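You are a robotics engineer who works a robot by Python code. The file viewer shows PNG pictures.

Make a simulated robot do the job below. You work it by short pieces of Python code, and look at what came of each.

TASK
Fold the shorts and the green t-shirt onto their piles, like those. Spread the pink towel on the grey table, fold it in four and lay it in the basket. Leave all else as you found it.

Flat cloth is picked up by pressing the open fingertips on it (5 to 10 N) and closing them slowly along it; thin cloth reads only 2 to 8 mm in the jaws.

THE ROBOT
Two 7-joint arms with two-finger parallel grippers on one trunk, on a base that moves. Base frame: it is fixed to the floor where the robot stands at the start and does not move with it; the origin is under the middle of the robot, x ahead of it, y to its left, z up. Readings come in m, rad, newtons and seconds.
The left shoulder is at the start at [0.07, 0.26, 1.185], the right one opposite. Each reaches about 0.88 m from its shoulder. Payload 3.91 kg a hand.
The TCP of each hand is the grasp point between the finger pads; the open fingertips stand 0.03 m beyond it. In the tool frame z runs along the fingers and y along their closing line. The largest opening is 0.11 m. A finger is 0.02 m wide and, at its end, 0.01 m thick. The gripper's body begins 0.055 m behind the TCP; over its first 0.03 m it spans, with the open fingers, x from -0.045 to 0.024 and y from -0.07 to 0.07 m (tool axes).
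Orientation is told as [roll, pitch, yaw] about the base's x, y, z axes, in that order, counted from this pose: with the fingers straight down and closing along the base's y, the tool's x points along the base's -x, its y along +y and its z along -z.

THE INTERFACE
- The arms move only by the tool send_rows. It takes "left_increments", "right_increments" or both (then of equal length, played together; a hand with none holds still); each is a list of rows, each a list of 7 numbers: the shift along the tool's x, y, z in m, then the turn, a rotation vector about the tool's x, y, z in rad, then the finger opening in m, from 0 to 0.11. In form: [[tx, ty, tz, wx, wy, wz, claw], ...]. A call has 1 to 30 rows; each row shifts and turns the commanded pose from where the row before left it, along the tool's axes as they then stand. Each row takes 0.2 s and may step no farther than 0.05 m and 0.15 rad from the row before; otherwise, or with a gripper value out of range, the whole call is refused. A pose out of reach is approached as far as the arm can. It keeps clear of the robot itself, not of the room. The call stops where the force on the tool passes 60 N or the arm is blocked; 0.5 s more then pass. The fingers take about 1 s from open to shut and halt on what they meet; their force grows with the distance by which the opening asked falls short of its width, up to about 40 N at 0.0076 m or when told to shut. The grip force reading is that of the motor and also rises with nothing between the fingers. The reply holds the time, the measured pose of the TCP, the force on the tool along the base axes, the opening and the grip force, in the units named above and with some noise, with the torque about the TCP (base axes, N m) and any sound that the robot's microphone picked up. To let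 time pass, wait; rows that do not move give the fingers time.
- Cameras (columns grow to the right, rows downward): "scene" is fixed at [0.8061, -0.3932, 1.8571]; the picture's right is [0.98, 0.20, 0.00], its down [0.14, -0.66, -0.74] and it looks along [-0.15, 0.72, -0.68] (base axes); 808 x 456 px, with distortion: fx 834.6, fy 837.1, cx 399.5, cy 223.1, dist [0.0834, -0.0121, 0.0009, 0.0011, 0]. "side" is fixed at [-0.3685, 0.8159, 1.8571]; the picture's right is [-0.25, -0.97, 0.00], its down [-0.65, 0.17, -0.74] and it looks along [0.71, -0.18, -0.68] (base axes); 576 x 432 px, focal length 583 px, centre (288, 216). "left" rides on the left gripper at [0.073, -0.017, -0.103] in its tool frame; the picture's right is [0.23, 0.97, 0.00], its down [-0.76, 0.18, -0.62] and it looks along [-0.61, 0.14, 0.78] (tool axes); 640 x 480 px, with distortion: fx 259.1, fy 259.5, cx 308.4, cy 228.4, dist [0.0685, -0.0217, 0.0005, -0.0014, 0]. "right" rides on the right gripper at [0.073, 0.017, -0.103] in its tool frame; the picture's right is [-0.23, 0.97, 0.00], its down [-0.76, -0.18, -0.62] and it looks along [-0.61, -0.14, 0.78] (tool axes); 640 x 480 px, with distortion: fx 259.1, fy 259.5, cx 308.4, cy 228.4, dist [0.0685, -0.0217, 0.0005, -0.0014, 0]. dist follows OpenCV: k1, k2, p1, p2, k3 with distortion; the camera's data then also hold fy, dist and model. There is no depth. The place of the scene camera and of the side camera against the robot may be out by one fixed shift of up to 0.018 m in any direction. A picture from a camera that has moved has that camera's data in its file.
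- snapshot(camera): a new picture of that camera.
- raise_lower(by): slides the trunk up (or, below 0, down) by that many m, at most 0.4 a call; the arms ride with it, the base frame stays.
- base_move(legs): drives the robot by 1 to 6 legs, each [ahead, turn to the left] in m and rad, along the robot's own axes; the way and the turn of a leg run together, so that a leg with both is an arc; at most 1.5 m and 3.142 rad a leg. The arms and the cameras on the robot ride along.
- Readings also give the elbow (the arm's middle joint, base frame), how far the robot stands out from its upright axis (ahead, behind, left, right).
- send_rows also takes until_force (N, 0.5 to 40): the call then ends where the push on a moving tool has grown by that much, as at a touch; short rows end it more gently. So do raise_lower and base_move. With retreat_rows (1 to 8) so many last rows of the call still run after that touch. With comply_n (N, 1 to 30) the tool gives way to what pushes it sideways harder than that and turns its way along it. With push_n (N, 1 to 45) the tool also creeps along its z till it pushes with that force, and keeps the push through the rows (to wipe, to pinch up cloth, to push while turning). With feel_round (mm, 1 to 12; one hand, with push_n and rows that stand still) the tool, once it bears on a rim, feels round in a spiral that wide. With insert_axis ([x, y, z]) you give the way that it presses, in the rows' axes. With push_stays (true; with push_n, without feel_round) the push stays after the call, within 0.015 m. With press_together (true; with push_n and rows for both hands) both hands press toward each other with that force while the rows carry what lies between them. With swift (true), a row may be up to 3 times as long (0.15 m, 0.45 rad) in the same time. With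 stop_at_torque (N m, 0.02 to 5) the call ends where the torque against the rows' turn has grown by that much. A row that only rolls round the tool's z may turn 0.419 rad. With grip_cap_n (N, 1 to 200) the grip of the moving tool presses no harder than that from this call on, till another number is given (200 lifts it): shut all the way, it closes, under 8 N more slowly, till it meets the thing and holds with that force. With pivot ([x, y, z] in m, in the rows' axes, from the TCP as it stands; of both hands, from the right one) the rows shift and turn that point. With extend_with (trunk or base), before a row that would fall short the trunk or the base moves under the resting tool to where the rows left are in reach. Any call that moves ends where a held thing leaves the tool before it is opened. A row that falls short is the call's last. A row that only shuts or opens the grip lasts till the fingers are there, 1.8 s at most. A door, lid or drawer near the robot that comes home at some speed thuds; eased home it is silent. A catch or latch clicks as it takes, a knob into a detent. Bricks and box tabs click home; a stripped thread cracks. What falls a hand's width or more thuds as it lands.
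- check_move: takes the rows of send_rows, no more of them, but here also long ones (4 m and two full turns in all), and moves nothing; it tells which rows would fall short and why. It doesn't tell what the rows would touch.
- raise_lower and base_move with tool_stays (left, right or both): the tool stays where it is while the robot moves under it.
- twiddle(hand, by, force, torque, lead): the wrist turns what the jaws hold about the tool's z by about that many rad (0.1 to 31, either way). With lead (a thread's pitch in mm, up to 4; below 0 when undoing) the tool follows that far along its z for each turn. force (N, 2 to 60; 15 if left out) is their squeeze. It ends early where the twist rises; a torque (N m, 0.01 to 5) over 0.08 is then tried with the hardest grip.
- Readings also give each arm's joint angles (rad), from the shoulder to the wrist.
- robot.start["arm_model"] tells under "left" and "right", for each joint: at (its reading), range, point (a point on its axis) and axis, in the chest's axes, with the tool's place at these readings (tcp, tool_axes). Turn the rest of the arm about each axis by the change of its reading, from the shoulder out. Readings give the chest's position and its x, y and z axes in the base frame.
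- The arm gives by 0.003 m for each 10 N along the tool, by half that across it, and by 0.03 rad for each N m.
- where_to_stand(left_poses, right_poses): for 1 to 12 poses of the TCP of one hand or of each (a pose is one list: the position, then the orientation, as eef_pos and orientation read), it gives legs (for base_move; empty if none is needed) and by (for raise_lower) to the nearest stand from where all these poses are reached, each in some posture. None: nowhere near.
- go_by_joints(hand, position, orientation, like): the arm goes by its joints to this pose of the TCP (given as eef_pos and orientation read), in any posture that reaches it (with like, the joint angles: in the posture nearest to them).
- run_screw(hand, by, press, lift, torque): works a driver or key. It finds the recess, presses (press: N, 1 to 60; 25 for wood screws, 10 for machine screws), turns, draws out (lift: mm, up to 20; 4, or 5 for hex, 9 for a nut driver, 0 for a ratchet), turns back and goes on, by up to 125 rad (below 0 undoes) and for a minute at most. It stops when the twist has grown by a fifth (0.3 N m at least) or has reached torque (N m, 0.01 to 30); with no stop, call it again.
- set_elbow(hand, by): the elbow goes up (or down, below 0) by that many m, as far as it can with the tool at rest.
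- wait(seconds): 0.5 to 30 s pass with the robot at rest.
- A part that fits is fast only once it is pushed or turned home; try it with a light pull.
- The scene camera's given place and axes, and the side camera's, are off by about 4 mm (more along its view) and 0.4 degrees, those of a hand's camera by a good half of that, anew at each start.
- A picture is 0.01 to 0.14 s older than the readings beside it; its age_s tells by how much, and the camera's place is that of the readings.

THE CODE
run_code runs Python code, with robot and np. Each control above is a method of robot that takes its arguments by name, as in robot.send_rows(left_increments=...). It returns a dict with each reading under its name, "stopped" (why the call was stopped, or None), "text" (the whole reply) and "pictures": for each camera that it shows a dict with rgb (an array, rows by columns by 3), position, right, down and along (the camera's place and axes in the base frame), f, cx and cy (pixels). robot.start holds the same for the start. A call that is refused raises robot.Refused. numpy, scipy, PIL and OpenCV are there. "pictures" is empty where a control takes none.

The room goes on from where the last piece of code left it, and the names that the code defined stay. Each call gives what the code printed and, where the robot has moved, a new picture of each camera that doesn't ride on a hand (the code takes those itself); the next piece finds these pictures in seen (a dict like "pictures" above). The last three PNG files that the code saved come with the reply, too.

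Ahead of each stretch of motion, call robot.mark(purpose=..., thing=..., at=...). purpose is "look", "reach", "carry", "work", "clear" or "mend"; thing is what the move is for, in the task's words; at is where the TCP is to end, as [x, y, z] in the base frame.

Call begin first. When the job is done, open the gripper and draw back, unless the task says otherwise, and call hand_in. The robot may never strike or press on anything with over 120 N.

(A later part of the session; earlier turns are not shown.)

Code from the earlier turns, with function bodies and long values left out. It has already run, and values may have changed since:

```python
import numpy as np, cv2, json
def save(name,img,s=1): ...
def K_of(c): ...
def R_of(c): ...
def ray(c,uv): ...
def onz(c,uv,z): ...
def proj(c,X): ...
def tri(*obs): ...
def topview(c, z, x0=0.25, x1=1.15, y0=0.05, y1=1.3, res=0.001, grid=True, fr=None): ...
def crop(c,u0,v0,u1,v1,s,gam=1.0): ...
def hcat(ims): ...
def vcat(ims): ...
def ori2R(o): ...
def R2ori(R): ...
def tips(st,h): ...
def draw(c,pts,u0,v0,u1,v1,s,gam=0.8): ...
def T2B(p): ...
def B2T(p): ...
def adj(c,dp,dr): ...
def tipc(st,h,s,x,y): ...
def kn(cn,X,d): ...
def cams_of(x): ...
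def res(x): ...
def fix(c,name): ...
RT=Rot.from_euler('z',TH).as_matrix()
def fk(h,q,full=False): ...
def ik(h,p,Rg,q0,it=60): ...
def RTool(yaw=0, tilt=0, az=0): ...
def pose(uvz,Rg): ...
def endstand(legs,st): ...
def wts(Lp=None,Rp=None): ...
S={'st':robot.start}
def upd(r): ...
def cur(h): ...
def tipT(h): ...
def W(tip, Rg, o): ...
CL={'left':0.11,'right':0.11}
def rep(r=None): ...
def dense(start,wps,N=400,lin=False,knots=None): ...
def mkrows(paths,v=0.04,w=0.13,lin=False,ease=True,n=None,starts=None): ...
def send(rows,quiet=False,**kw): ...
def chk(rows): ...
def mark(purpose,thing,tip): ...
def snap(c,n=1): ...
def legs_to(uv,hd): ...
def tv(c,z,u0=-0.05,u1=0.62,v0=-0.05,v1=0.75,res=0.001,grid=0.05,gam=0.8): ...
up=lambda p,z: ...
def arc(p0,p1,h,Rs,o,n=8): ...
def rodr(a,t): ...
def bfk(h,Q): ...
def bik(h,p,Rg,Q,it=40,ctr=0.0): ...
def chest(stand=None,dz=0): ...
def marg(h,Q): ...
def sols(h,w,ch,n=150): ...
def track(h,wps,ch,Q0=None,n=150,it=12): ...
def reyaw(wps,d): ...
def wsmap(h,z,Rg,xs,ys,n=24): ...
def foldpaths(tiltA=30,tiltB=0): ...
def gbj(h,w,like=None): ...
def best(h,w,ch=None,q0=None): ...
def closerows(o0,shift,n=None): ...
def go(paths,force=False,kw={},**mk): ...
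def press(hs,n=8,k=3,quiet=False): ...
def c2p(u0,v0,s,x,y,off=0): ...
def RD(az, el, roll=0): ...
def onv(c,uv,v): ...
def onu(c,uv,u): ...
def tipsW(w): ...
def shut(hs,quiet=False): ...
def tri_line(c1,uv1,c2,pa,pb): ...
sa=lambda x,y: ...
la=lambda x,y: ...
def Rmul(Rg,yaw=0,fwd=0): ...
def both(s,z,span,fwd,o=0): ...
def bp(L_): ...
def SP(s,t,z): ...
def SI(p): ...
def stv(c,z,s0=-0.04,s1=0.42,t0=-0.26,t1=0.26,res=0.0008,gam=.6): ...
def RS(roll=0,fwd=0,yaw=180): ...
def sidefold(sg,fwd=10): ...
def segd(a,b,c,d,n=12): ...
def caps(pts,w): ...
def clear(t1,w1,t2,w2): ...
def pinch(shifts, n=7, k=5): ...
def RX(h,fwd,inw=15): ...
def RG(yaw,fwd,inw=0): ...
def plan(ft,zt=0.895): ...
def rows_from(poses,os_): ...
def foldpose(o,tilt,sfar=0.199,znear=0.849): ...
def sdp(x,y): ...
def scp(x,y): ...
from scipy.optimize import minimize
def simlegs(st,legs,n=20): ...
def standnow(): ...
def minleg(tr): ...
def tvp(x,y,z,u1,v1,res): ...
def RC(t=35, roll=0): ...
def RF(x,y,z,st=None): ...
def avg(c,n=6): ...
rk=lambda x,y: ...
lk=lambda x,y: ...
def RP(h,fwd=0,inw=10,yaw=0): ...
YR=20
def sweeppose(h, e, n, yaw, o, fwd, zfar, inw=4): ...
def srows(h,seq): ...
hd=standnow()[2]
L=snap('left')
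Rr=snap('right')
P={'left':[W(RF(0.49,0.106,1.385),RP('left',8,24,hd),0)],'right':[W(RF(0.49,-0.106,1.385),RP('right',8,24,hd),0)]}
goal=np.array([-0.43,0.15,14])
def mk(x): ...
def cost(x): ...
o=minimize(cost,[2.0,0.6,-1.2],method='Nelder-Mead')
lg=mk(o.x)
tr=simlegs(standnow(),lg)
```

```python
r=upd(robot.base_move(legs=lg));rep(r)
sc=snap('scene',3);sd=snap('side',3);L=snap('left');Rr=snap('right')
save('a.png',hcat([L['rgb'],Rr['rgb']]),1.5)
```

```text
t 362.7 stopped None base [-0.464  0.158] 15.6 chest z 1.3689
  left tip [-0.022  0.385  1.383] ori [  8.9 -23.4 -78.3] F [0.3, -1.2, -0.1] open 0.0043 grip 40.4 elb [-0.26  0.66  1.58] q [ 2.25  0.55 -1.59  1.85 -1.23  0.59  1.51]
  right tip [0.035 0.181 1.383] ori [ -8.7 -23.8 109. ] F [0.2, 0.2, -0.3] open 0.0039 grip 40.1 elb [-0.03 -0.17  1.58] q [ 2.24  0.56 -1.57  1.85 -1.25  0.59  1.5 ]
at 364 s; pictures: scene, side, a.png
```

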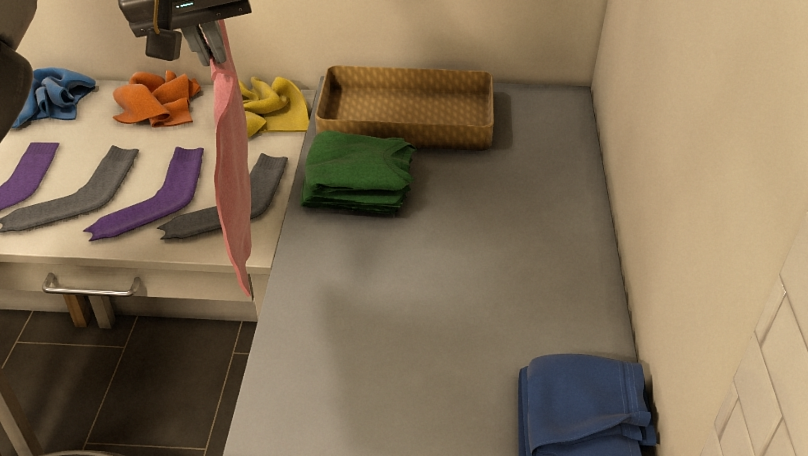

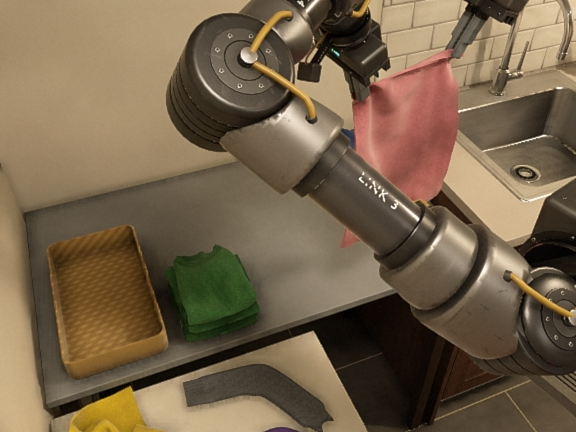

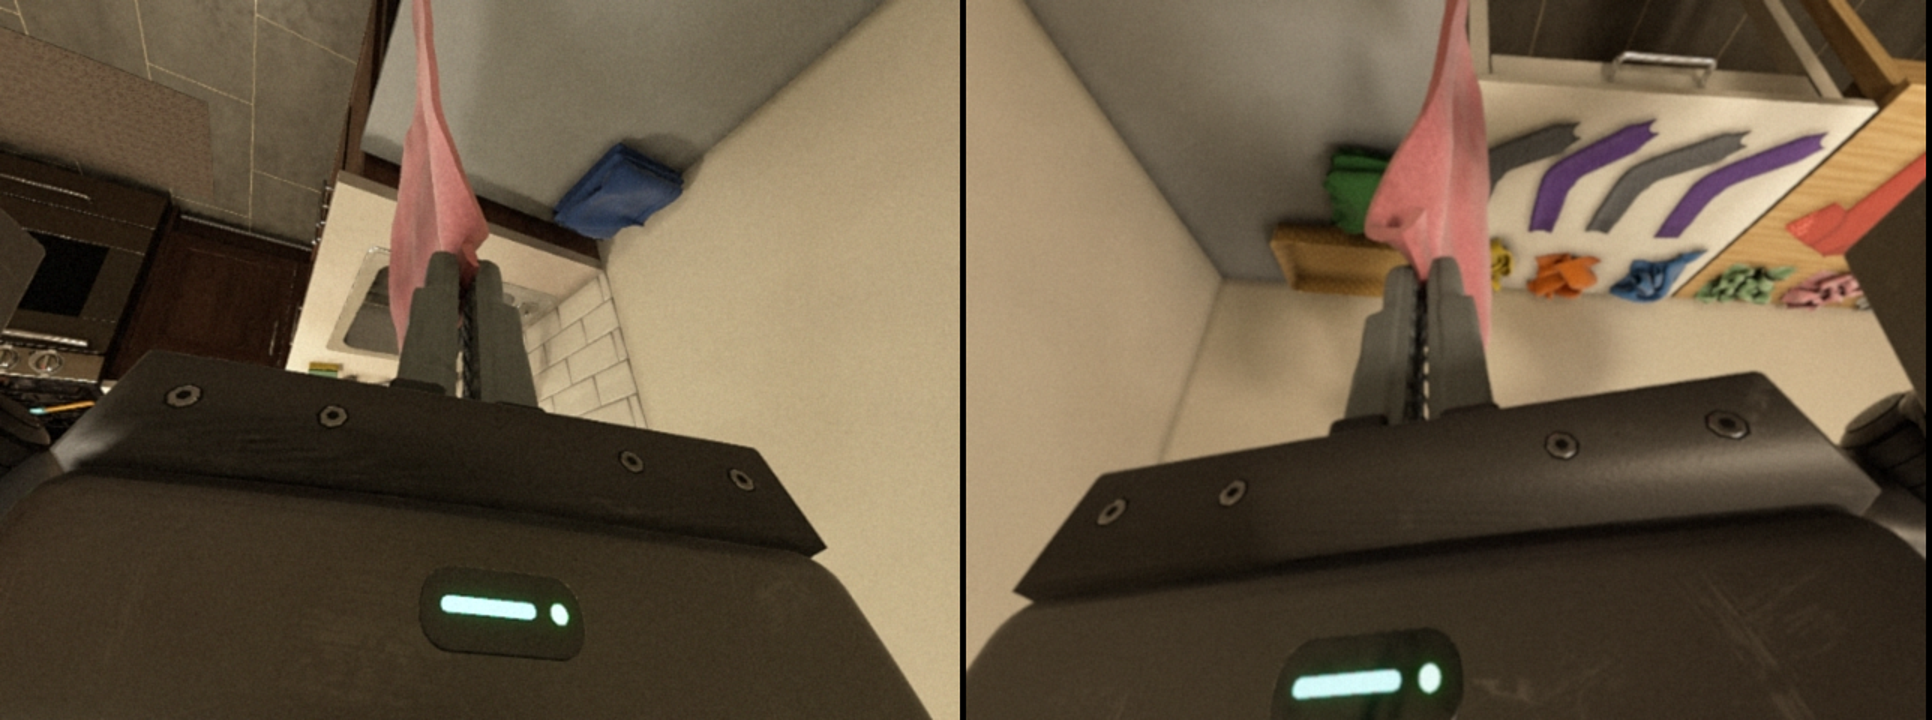

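```python
save('a.png',hcat([crop(sd,320,30,480,260,4,0.8),crop(sc,170,20,290,310,3.2,0.8)]),1)
a=tipT('left');b=tipT('right');n_=np.cross(a-b,[0,0,1]);n_/=np.linalg.norm(n_)
def onplane(c,uv):
    o,d=ray(c,uv);o=B2T(o);d=RT.T@d;return o+d*((a-o)@n_)/(d@n_)
print('bottom-left',onplane(sd,(341,247)),'bottom-right',onv(sc,(253,300),0.17), onv(sc,(253,300),0.16))
print('top',onplane(sd,(352,100)),onplane(sd,(452,50)),'mid',onplane(sd,(355,140)),onplane(sd,(458,120)))
```

```text
bottom-left [-0.025  0.396  1.051] bottom-right [0.034 0.17  1.015] [0.038 0.16  1.026]
top [-0.026  0.4    1.377] [0.035 0.181 1.391] mid [-0.022  0.386  1.296] [0.052 0.118 1.225]
at 364 s; pictures: a.png
```

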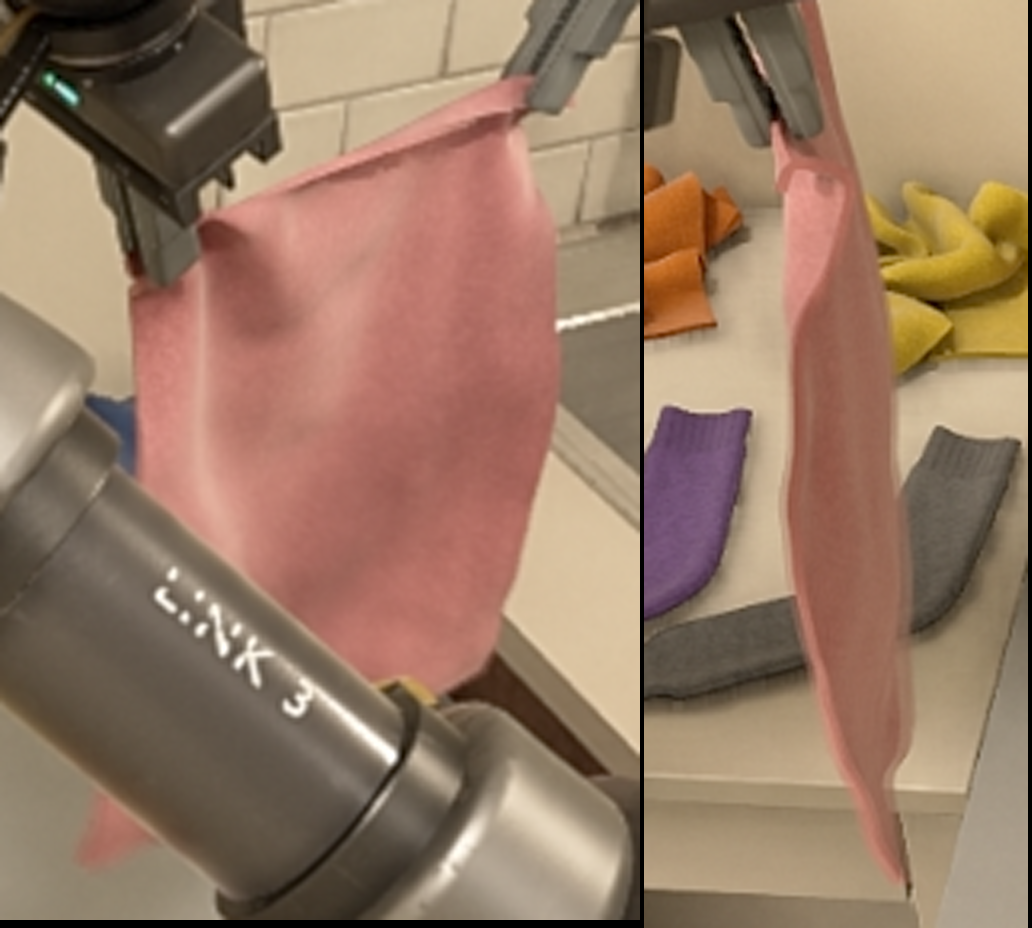

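```python
print('bottom-right',onplane(sd,(441,192)),'bl',onplane(sd,(340,246)))
hd=standnow()[2];st2=tuple(simlegs(standnow(),[[0.195,0]])[-1]);print(st2,minleg(np.array([st2])))
def RFs(x,y,z,st=None):
    st=standnow() if st is None else st;a=np.radians(st[2]);return np.array([st[0]+x*np.cos(a)-y*np.sin(a),st[1]+x*np.sin(a)+y*np.cos(a),z])
RF=RFs
for dz in (-0.03,0.0,0.04,0.08,0.12):
    ch=chest(st2,dz);o=[]
    for h,y in (('left',0.116),('right',-0.096)):
        q0=np.array(S['st'][h+'_joint angles'])
        lay=[(0.42,1.125,0,20),(0.5,1.05,-8,15),(0.58,0.95,-15,12),(0.65,0.87,-20,10),(0.66,0.87,-20,10)]
        t=track(h,[W(RF(x,y,z,st2),RP(h,f,i,hd),0) for x,z,f,i in lay],ch,q0);o.append((round(float(t[0]),2),t[1][-1][3].round(2)))
        y2=0.113*np.sign(y)
        fold=[(0.37,0.92,0,10),(0.36,0.842,3,4),(0.345,0.842,6,4),(0.38,0.95,0,8),(0.5,1.0,-5,10),(0.62,0.93,-12,10),(0.66,0.86,-15,10)]
        t=track(h,[W(RF(x,y2,z,st2),RP(h,f,i,hd),0) for x,z,f,i in fold],ch,q0);o.append((round(float(t[0]),2),t[1][:,3].max().round(2),t[1][-1][3].round(2)))
    print(dz,o)
```

```text
bottom-right [0.052 0.119 1.042] bl [-0.026  0.399  1.055]
(np.float64(-0.2761018750344798), np.float64(0.21026668650952945), np.float64(15.633973820850667)) [0.331 0.458 0.527 1.108 0.336]
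-0.03 [(-0.12, np.float64(0.53)), (-0.06, np.float64(2.47), np.float64(0.56)), (-0.12, np.float64(0.49)), (-0.06, np.float64(2.47), np.float64(0.56))]
0.0 [(-0.13, np.float64(0.47)), (-0.06, np.float64(2.43), np.float64(0.52)), (-0.13, np.float64(0.43)), (-0.06, np.float64(2.43), np.float64(0.52))]
0.04 [(-0.14, np.float64(0.36)), (-0.08, np.float64(2.36), np.float64(0.46)), (-0.14, np.float64(0.29)), (-0.08, np.float64(2.36), np.float64(0.46))]
0.08 [(-0.15, np.float64(0.2)), (-0.11, np.float64(2.3), np.float64(0.37)), (-0.14, np.float64(0.25)), (-0.11, np.float64(2.3), np.float64(0.37))]
0.12 [(-0.17, np.float64(0.03)), (-0.14, np.float64(2.24), np.float64(0.22)), (-0.17, np.float64(0.03)), (-0.14, np.float64(2.24), np.float64(0.22))]
at 364 s; pictures: none, as the robot has not moved
```

```python
q0=np.array(S['st']['left_joint angles'])
for dz in (0.0,0.06,0.12):
  for x in (0.62,0.65,0.67):
    o=[]
    for f,i in ((-15,10),(-8,10),(0,10),(8,10),(-8,25),(0,25),(-8,0)):
        t=track('left',[W(RF(0.5,0.11,1.0,st2),RP('left',0,i,hd),0),W(RF(x-0.04,0.11,0.92,st2),RP('left',f,i,hd),0)]+[W(RF(x,0.11,0.865,st2),RP('left',f,i,hd),0)]*2,chest(st2,dz),q0);o.append(round(float(t[0]),2))
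    print(dz,x,o,t[1][-1].round(2))
```

```text
0.0 0.62 [0.24, 0.29, 0.29, 0.29, 0.42, 0.42, 0.23] [ 1.74 -0.05 -2.29  0.93 -1.14  0.68  1.02]
0.0 0.65 [-0.03, 0.29, 0.29, 0.29, 0.42, 0.42, 0.07] [ 1.68 -0.18 -2.49  0.62 -1.12  0.92  0.9 ]
0.0 0.67 [-0.1, 0.1, 0.29, 0.29, 0.4, 0.42, -0.07] [ 1.67 -0.23 -2.57  0.54 -0.9   1.11  1.04]
0.06 0.62 [0.2, 0.32, 0.32, 0.32, 0.46, 0.46, 0.26] [ 1.61 -0.07 -2.28  0.82 -1.12  0.62  0.97]
0.06 0.65 [-0.06, 0.27, 0.32, 0.32, 0.46, 0.46, -0.0] [ 1.55 -0.21 -2.57  0.51 -1.02  0.93  0.94]
0.06 0.67 [-0.12, 0.01, 0.32, 0.32, 0.34, 0.46, -0.1] [ 1.55 -0.24 -2.57  0.47 -0.77  1.11  1.13]
0.12 0.62 [0.04, 0.36, 0.36, 0.36, 0.51, 0.51, 0.22] [ 1.46 -0.14 -2.34  0.61 -1.09  0.63  0.89]
0.12 0.65 [-0.11, 0.11, 0.36, 0.36, 0.4, 0.51, -0.07] [ 1.44 -0.24 -2.57  0.43 -0.81  0.99  1.09]
0.12 0.67 [-0.14, -0.06, 0.36, 0.36, 0.15, 0.51, -0.16] [ 1.43 -0.24 -2.57  0.36 -0.53  1.16  1.32]
at 364 s; pictures: none, as the robot has not moved
```

```python
mark('work','pink towel',RF(0.66,0.0,0.87,st2))
r=upd(robot.raise_lower(by=-0.125));rep(r)
P={h:[W(RF(0.44,y,1.215),RP(h,2,22,hd),0),W(RF(0.42,y,1.135),RP(h,0,20,hd),0)] for h,y in (('left',0.112),('right',-0.101))}
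r=go(P,v=0.03)
sc=snap('scene');sd=snap('side')
save('a.png',hcat([crop(sd,300,130,480,360,3.5,0.8),crop(sc,130,150,330,420,3,0.8)]),1)
```

```text
t 366.2 stopped None base [-0.464  0.158] 15.6 chest z 1.2444
  left tip [-0.023  0.385  1.259] ori [  9.  -23.4 -78.4] F [0.3, -1.0, -0.2] open 0.0043 grip 40.3 elb [-0.26  0.66  1.46] q [ 2.25  0.55 -1.58  1.85 -1.24  0.59  1.51]
  right tip [0.034 0.181 1.259] ori [ -8.7 -23.7 109. ] F [0.0, 0.3, -0.2] open 0.0039 grip 39.5 elb [-0.03 -0.17  1.45] q [ 2.24  0.56 -1.57  1.85 -1.25  0.59  1.5 ]
check(7 rows,/1): every row is in reach
t 369.2 stopped None base [-0.464  0.158] 15.6 chest z 1.2437
  left tip [-0.086  0.38   1.135] ori [ -0.2 -19.9 -74.3] F [0.3, -1.1, -0.2] open 0.0043 grip 39.5 elb [-0.24  0.69  1.4 ] q [ 2.06  0.61 -1.6   2.17 -1.17  0.44  1.74]
  right tip [-0.029  0.175  1.135] ori [ -0.1 -19.9 105.5] F [0.2, 0.1, -0.2] open 0.0039 grip 39.7 elb [ 0.   -0.17  1.41] q [ 2.08  0.56 -1.64  2.16 -1.12  0.43  1.77]
  # left joints allow a turn about the tool's z of: [4.712, -1.222]
  # right joints allow a turn about the tool's z of: [1.222, -4.712]
at 370 s; pictures: scene, side, a.png
```

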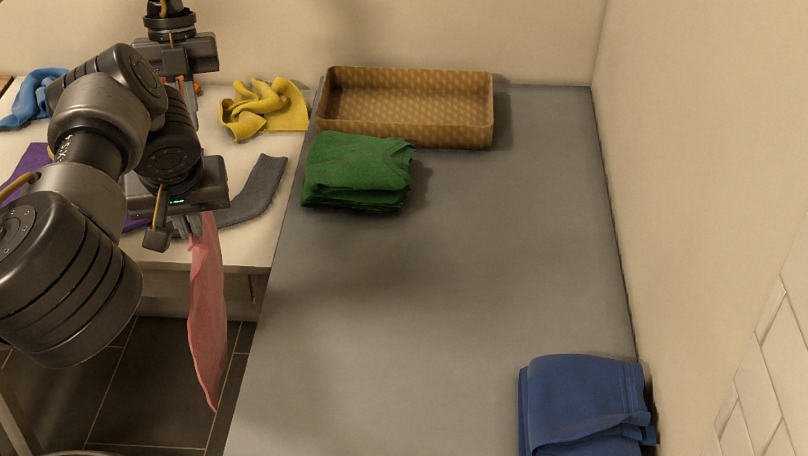

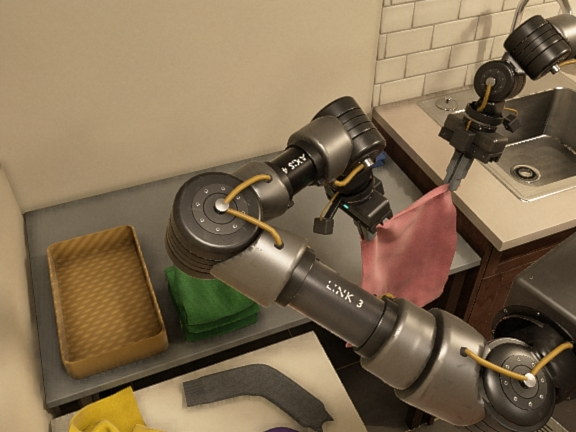

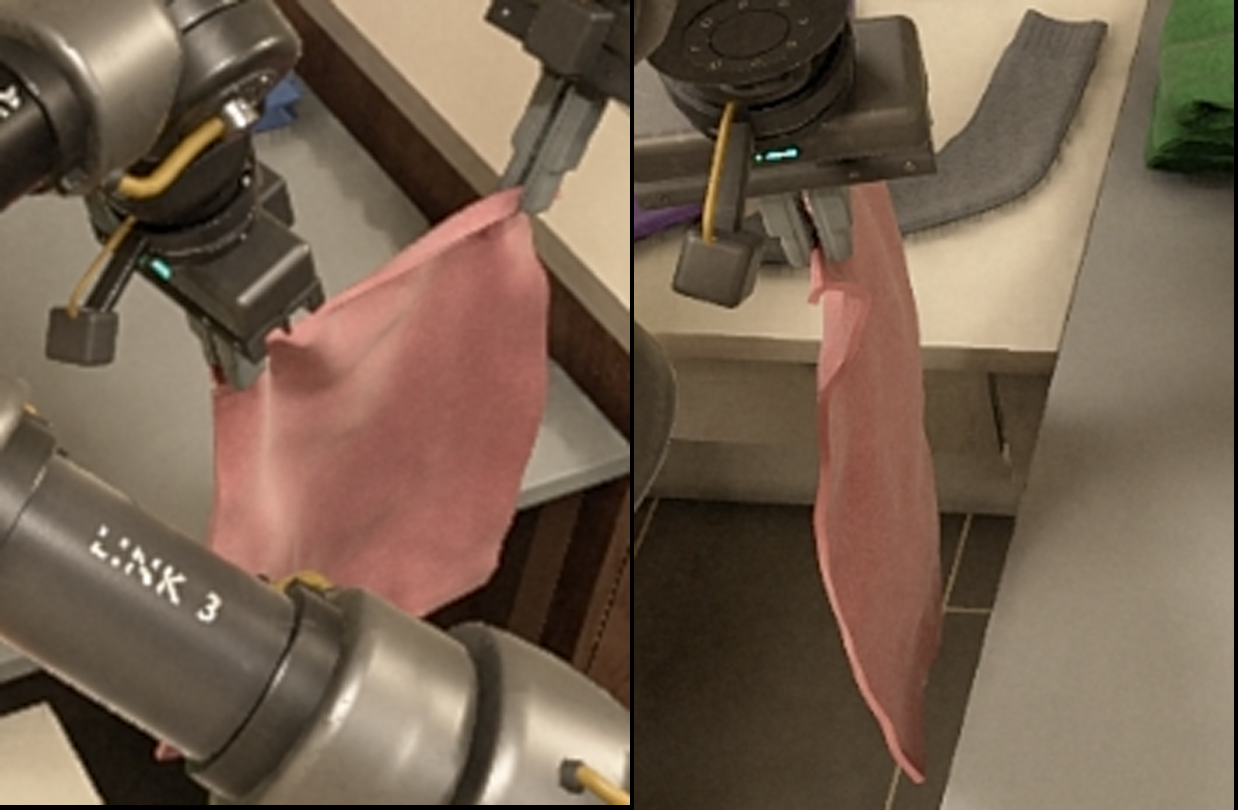

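```python
r=upd(robot.base_move(legs=[[0.19,0.0]]));rep(r)
hd=standnow()[2];print(standnow(),minleg(np.array([standnow()])))
sc=snap('scene');sd=snap('side');L=snap('left');Rr=snap('right')
save('a.png',hcat([L['rgb'],Rr['rgb']]),1)
save('b.png',hcat([crop(sd,280,130,480,360,3.5,0.8),crop(sc,200,150,400,420,3,0.8)]),1)
```

```text
t 374.0 stopped None base [-0.28  0.21] 15.9 chest z 1.2438
  left tip [0.098 0.432 1.136] ori [ -0.1 -19.9 -74.2] F [0.2, -1.0, 0.0] open 0.0043 grip 40.2 elb [-0.05  0.74  1.4 ] q [ 2.06  0.61 -1.6   2.17 -1.17  0.44  1.74]
  right tip [0.156 0.227 1.135] ori [ -0.1 -20.  105.7] F [-0.2, 0.2, -0.3] open 0.0039 grip 39.8 elb [ 0.19 -0.11  1.41] q [ 2.08  0.56 -1.64  2.16 -1.11  0.43  1.77]
(np.float64(-0.2798990423023357), np.float64(0.2099289549305557), np.float64(15.863156938902996)) [0.334 0.455 0.524 1.104 0.339]
at 375 s; pictures: scene, side, a.png, b.png
```

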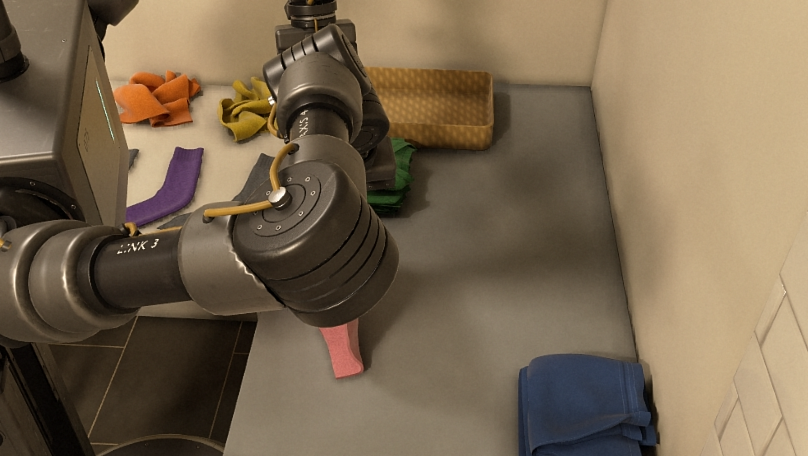

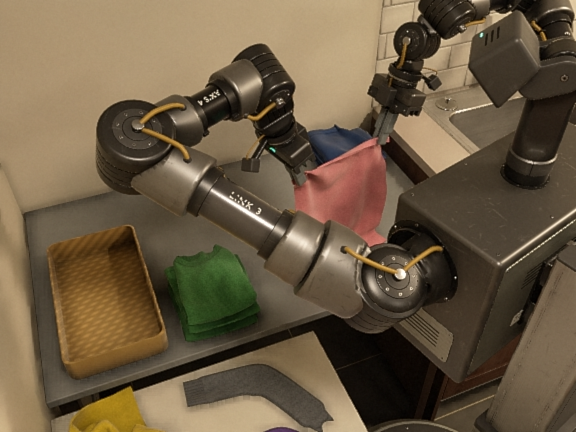

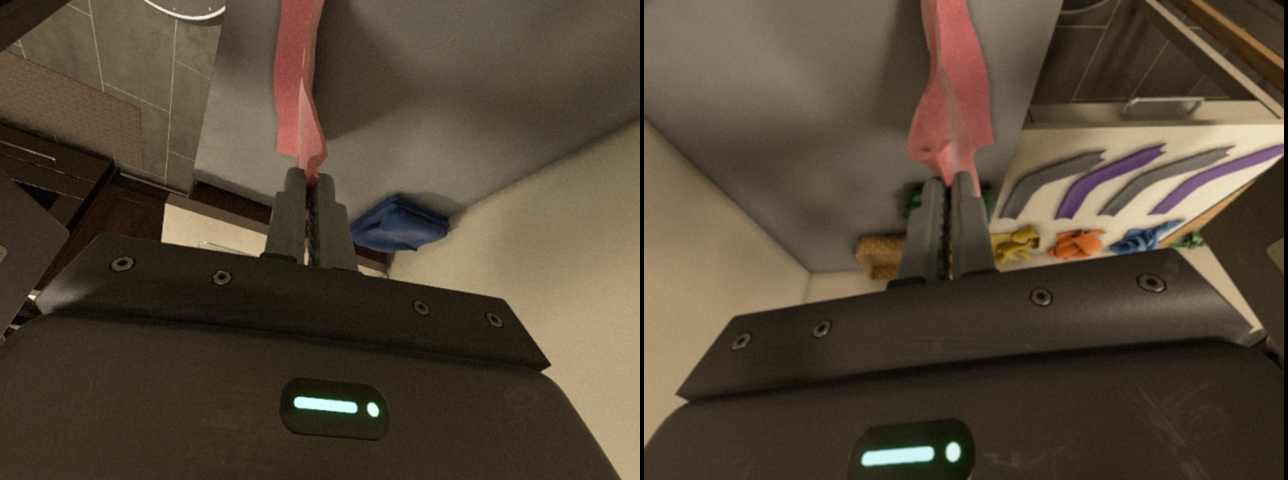

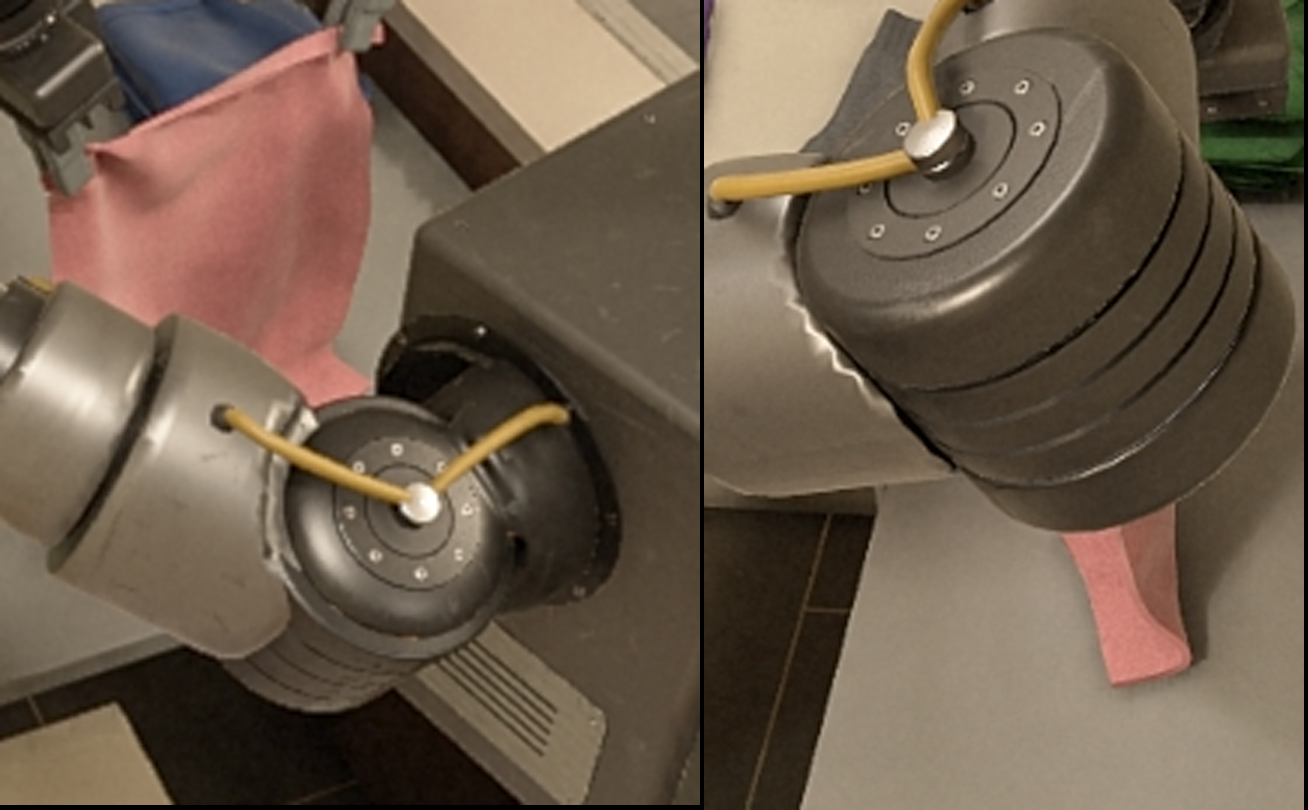

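```python
def FI(p,st=None):
    st=standnow() if st is None else st;a=np.radians(st[2]);d=np.array(p[:2])-st[:2];return np.array([d[0]*np.cos(a)+d[1]*np.sin(a),-d[0]*np.sin(a)+d[1]*np.cos(a),p[2]])
def ftv(c,z,x0=0.28,x1=0.76,y0=-0.24,y1=0.24,res=0.0008,gam=.7,grid=0.05):
    st=standnow();a=np.radians(st[2]);ex=np.array([np.cos(a),np.sin(a),0]);ey=np.array([-np.sin(a),np.cos(a),0]);o_=np.array([st[0],st[1],0])
    im=topview(c,z,x0,x1,y0,y1,res,grid,fr=lambda P_:T2B(o_+P_[:,:1]*ex+P_[:,1:2]*ey+P_[:,2:]*[0,0,1]));return ((im/255.)**gam*255).astype(np.uint8)
print(FI(B2T(onz(sc,(336,378),0.841))),FI(B2T(onz(L,(277,152),0.841))),FI(B2T(onz(Rr,(992-644,143),0.841))))
YL,YRr=0.114,-0.099
P={h:[W(RF(0.39,y,1.145),RP(h,-8,20,hd),0),W(RF(0.365,y,1.135),RP(h,-15,20,hd),0),W(RF(0.375,y,1.10),RP(h,-15,20,hd),0)] for h,y in (('left',YL),('right',YRr))}
r=go(P,v=0.02)
sc=snap('scene');sd=snap('side');L=snap('left');Rr=snap('right')
save('a.png',hcat([ftv(sc,0.841),ftv(L,0.841),ftv(Rr,0.841)]),1)
save('b.png',hcat([crop(sd,280,130,480,360,3.5,0.8),crop(sc,200,150,400,420,3,0.8)]),1)
```

```text
[ 0.392 -0.143  0.841] [ 0.392 -0.144  0.841] [0.375 0.134 0.841]
check(6 rows,/1): every row is in reach
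t 378.5 stopped None base [-0.28  0.21] 15.9 chest z 1.2437
  left tip [0.051 0.423 1.099] ori [-16.  -19.1 -68.6] F [-0.1, -0.8, 0.1] open 0.0043 grip 40.5 elb [-0.04  0.75  1.36] q [ 1.94  0.63 -1.59  2.2  -1.14  0.57  1.82]
  right tip [0.108 0.218 1.1  ] ori [ 15.9 -19.2 100.3] F [0.4, -0.2, 0.1] open 0.0039 grip 40.2 elb [ 0.21 -0.11  1.37] q [ 1.96  0.56 -1.63  2.18 -1.08  0.56  1.86]
  # left joints allow a turn about the tool's z of: [4.712, -1.047]
  # right joints allow a turn about the tool's z of: [1.047, -4.887]
at 379 s; pictures: scene, side, a.png, b.png
```

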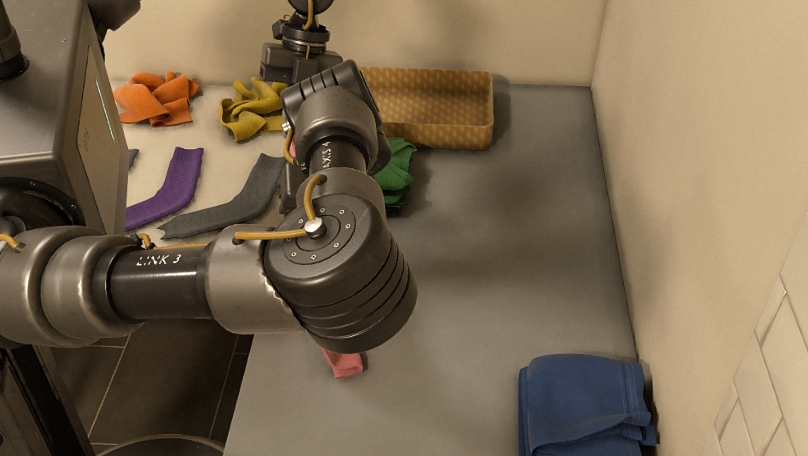

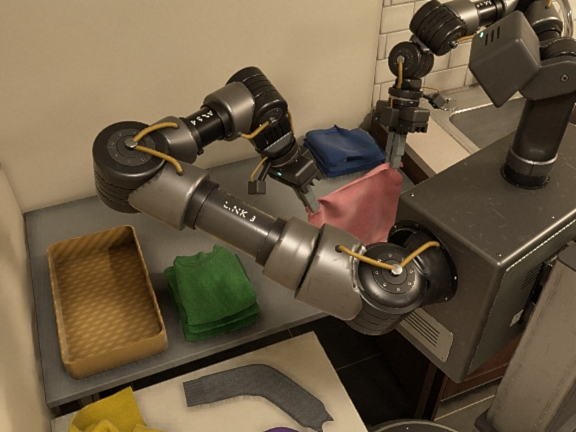

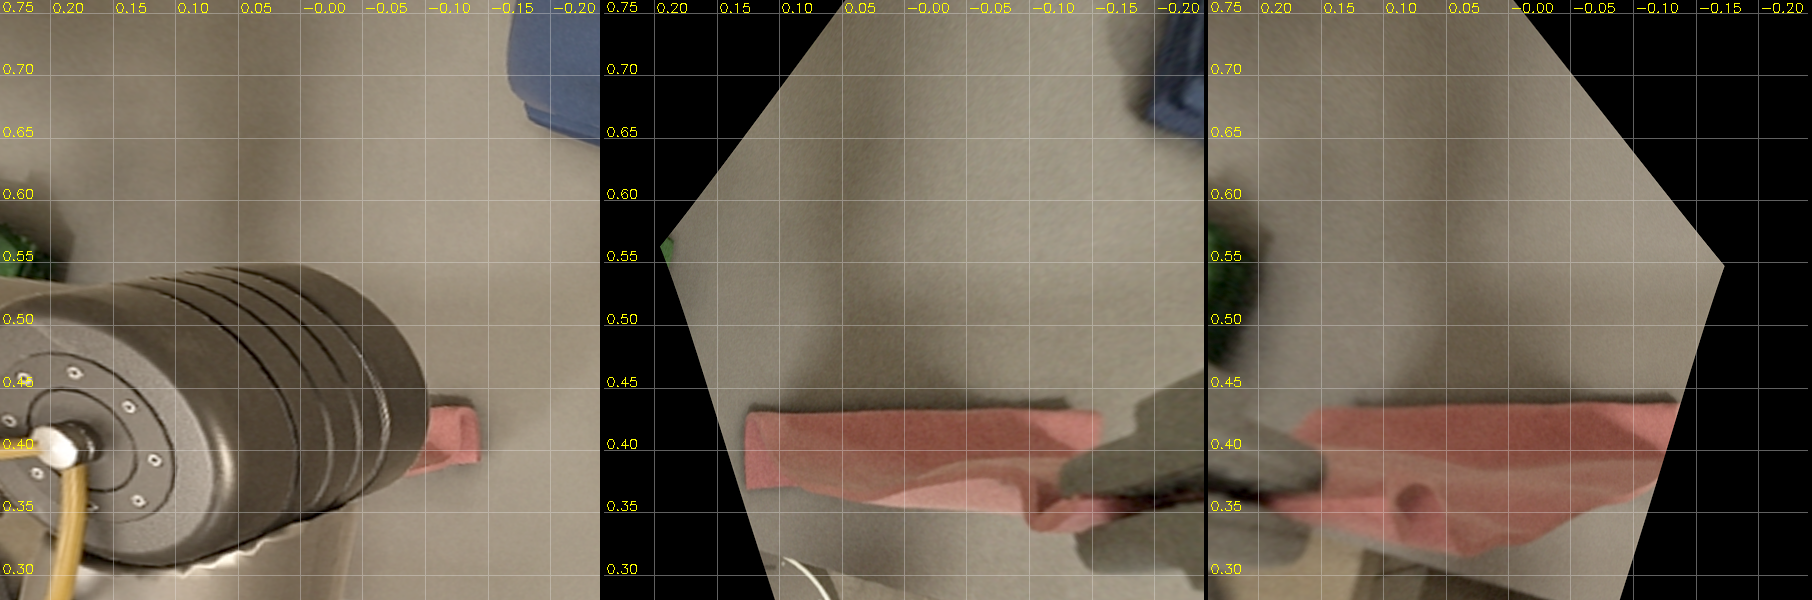

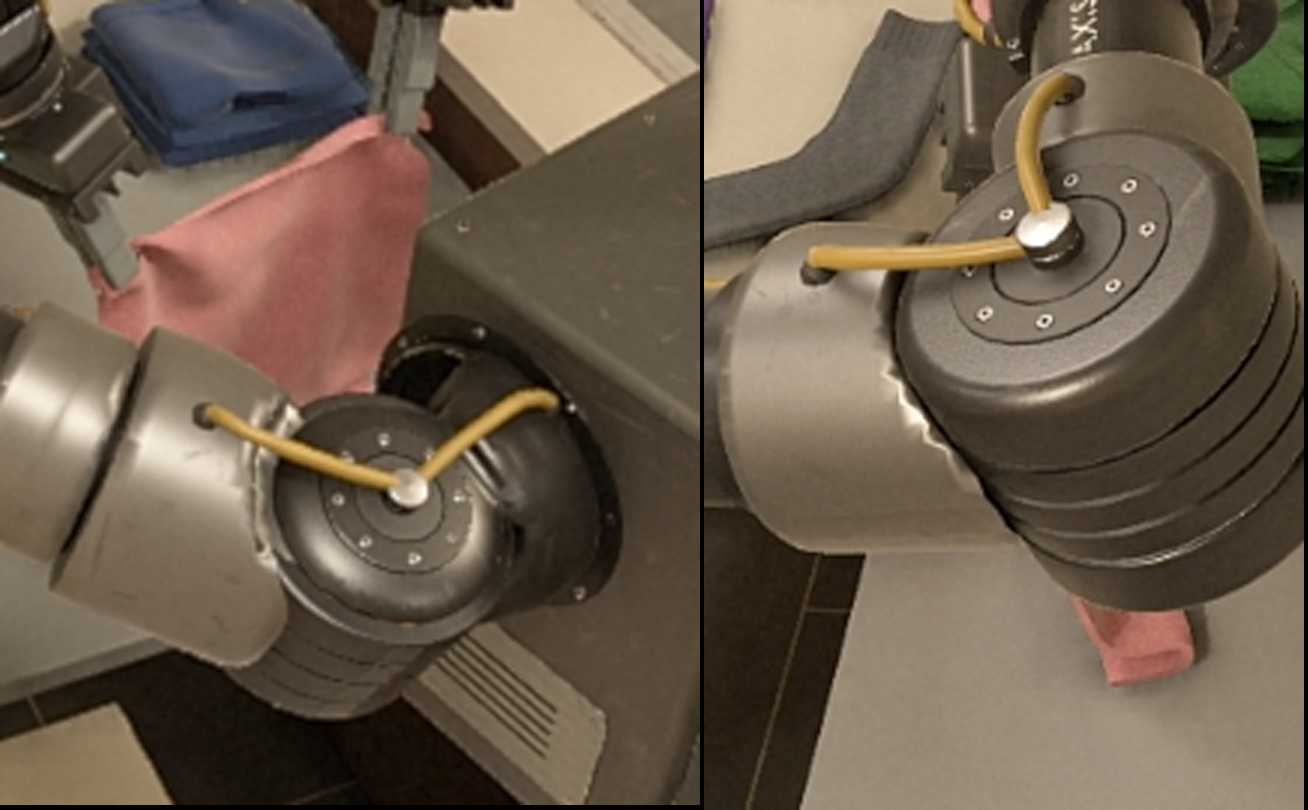

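```python
ZT=0.839
lay=[(0.44,0.262,-14,20),(0.51,0.21,-13,21),(0.585,0.135,-10,23),(0.65,0.07,-6,25),(0.695,0.034,-1,26)]
P={h:[W(RF(x,y,ZT+z),RP(h,f,i,hd),0) for x,z,f,i in lay] for h,y in (('left',0.113),('right',-0.098))}
r=go(P,v=0.022)
sc=snap('scene');sd=snap('side');L=snap('left');Rr=snap('right')
save('a.png',hcat([ftv(sc,0.842),ftv(L,0.842),ftv(Rr,0.842)]),1)
save('b.png',hcat([L['rgb'],Rr['rgb']]),1.4)
```

```text
check(20 rows,/1): every row is in reach
t 383.9 stopped None base [-0.28  0.21] 15.9 chest z 1.2442
  left tip [0.358 0.507 0.874] ori [ -1.2 -26.3 -73.5] F [0.1, -0.8, -0.1] open 0.0043 grip 40.0 elb [0.08 0.6  1.21] q [ 1.52  0.12 -2.13  0.65 -0.82  0.77  0.83]
  right tip [0.414 0.307 0.873] ori [  1.5 -26.1 105.3] F [0.4, -0.2, 0.1] open 0.0039 grip 40.2 elb [0.22 0.08 1.21] q [ 1.52  0.06 -2.18  0.61 -0.78  0.8   0.89]
  # left joints allow a turn about the tool's z of: [4.363, -2.443]
  # right joints allow a turn about the tool's z of: [2.443, -4.363]
at 384 s; pictures: scene, side, a.png, b.png
```

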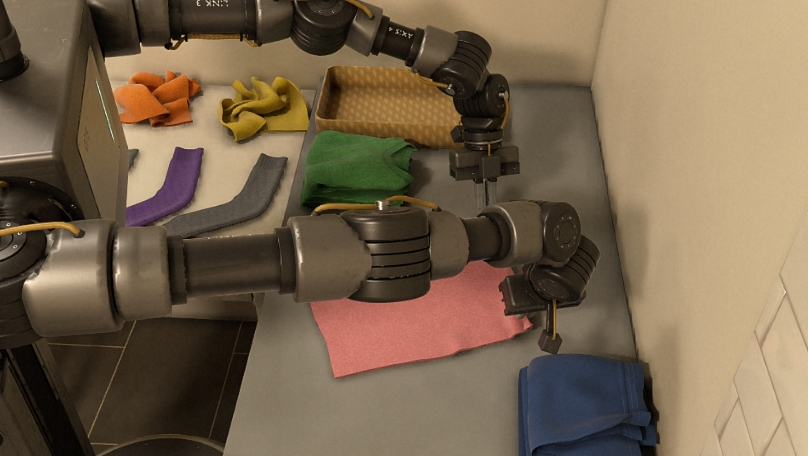

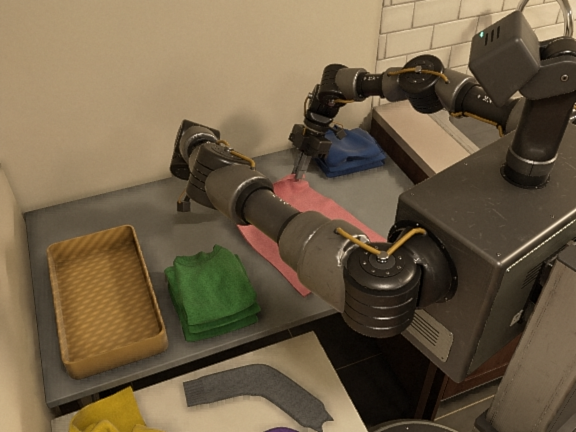

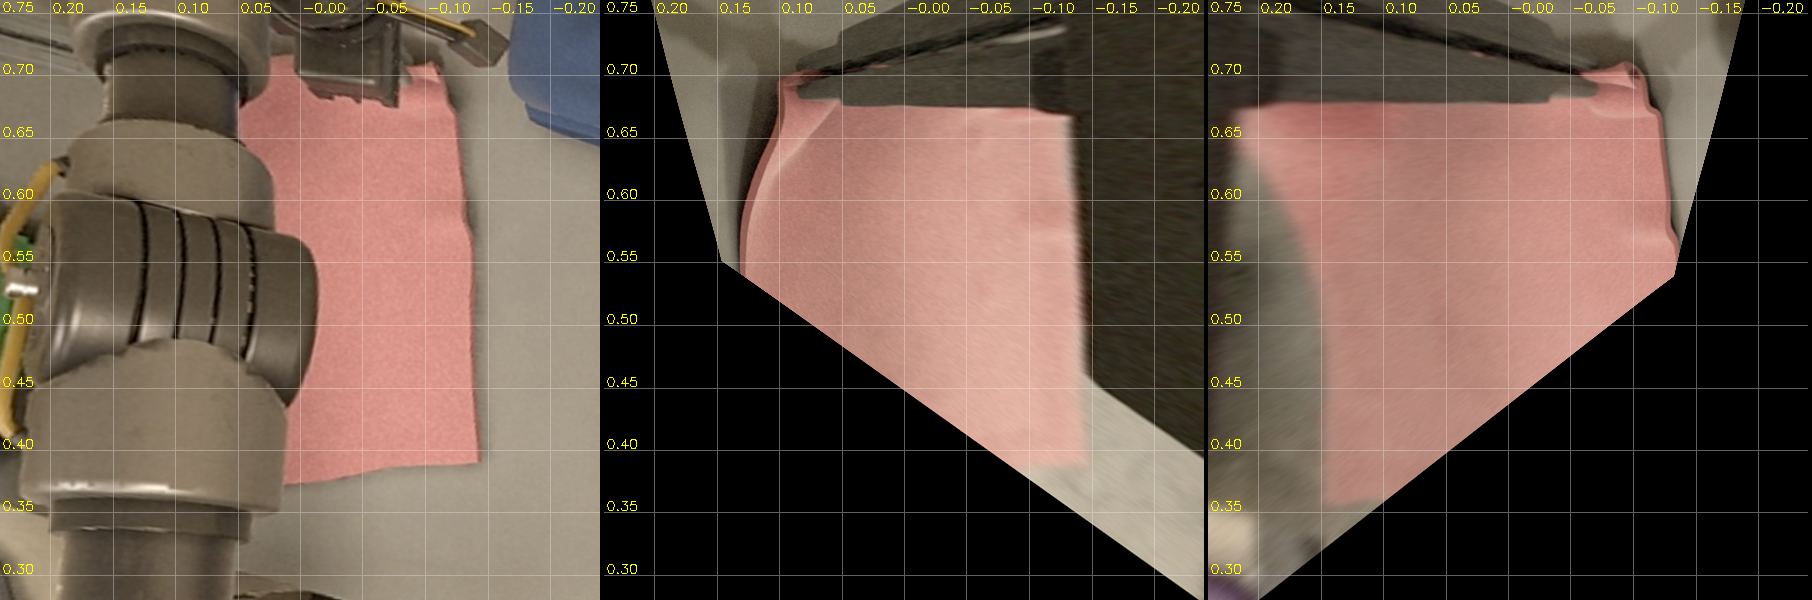

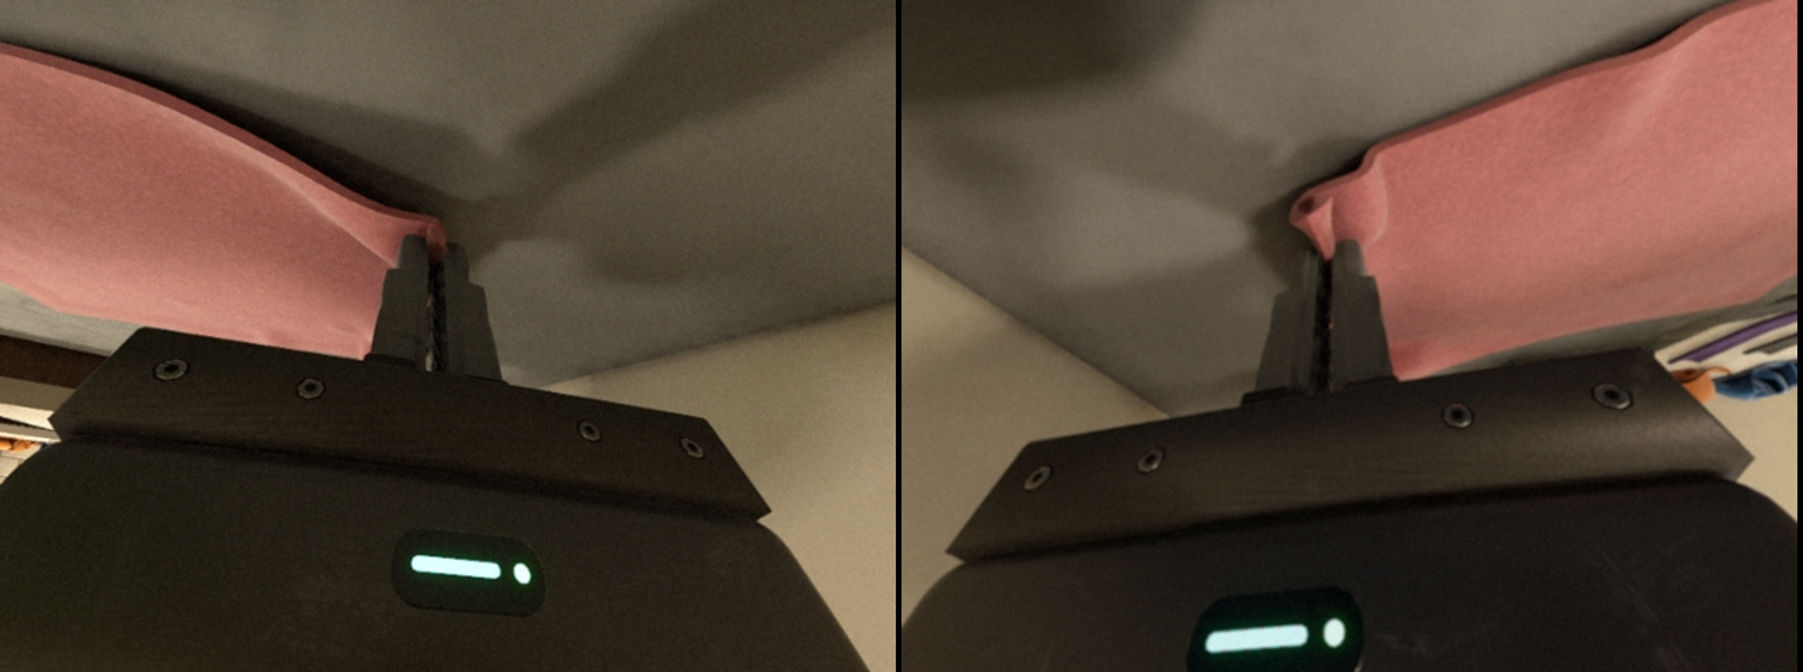

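```python
mark('clear','pink towel',RF(0.62,0.0,0.96))
CL['left']=CL['right']=0.003
P={'left':[W(RF(0.703,0.113,0.868),RP('left',1,26,hd),0.016),W(RF(0.716,0.113,0.868),RP('left',5,26,hd),0.04),W(RF(0.722,0.113,0.895),RP('left',7,25,hd),0.046),W(RF(0.66,0.115,0.96),RP('left',3,20,hd),0.046)],
   'right':[W(RF(0.712,-0.098,0.868),RP('right',3,26,hd),0.008),W(RF(0.73,-0.098,0.868),RP('right',9,26,hd),0.04),W(RF(0.738,-0.098,0.895),RP('right',11,25,hd),0.046),W(RF(0.67,-0.105,0.96),RP('right',4,20,hd),0.046)]}
r=go(P,v=0.018)
sc=snap('scene');sd=snap('side');L=snap('left');Rr=snap('right')
save('a.png',hcat([ftv(sc,0.842,0.32,0.8),ftv(L,0.842,0.32,0.8),ftv(Rr,0.842,0.32,0.8)]),1)
save('b.png',hcat([L['rgb'],Rr['rgb']]),1.4)
```

```text
check(11 rows,/1): every row is in reach
t 386.8 stopped None base [-0.28  0.21] 15.9 chest z 1.2437
  left tip [0.324 0.502 0.96 ] ori [  3.3 -20.  -75.5] F [0.2, -0.5, -0.1] open 0.0449 grip 0.0 elb [0.05 0.66 1.29] q [ 1.73  0.3  -1.99  1.17 -0.95  0.45  1.  ]
  right tip [0.393 0.293 0.959] ori [ -4.7 -19.9 107.6] F [0.0, 0.0, 0.2] open 0.0449 grip 0.0 elb [0.23 0.02 1.3 ] q [ 1.74  0.23 -2.05  1.13 -0.88  0.47  1.03]
  # left joints allow a turn about the tool's z of: [4.363, -2.269]
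  # right joints allow a turn about the tool's z of: [2.269, -4.363]
at 387 s; pictures: scene, side, a.png, b.png
```

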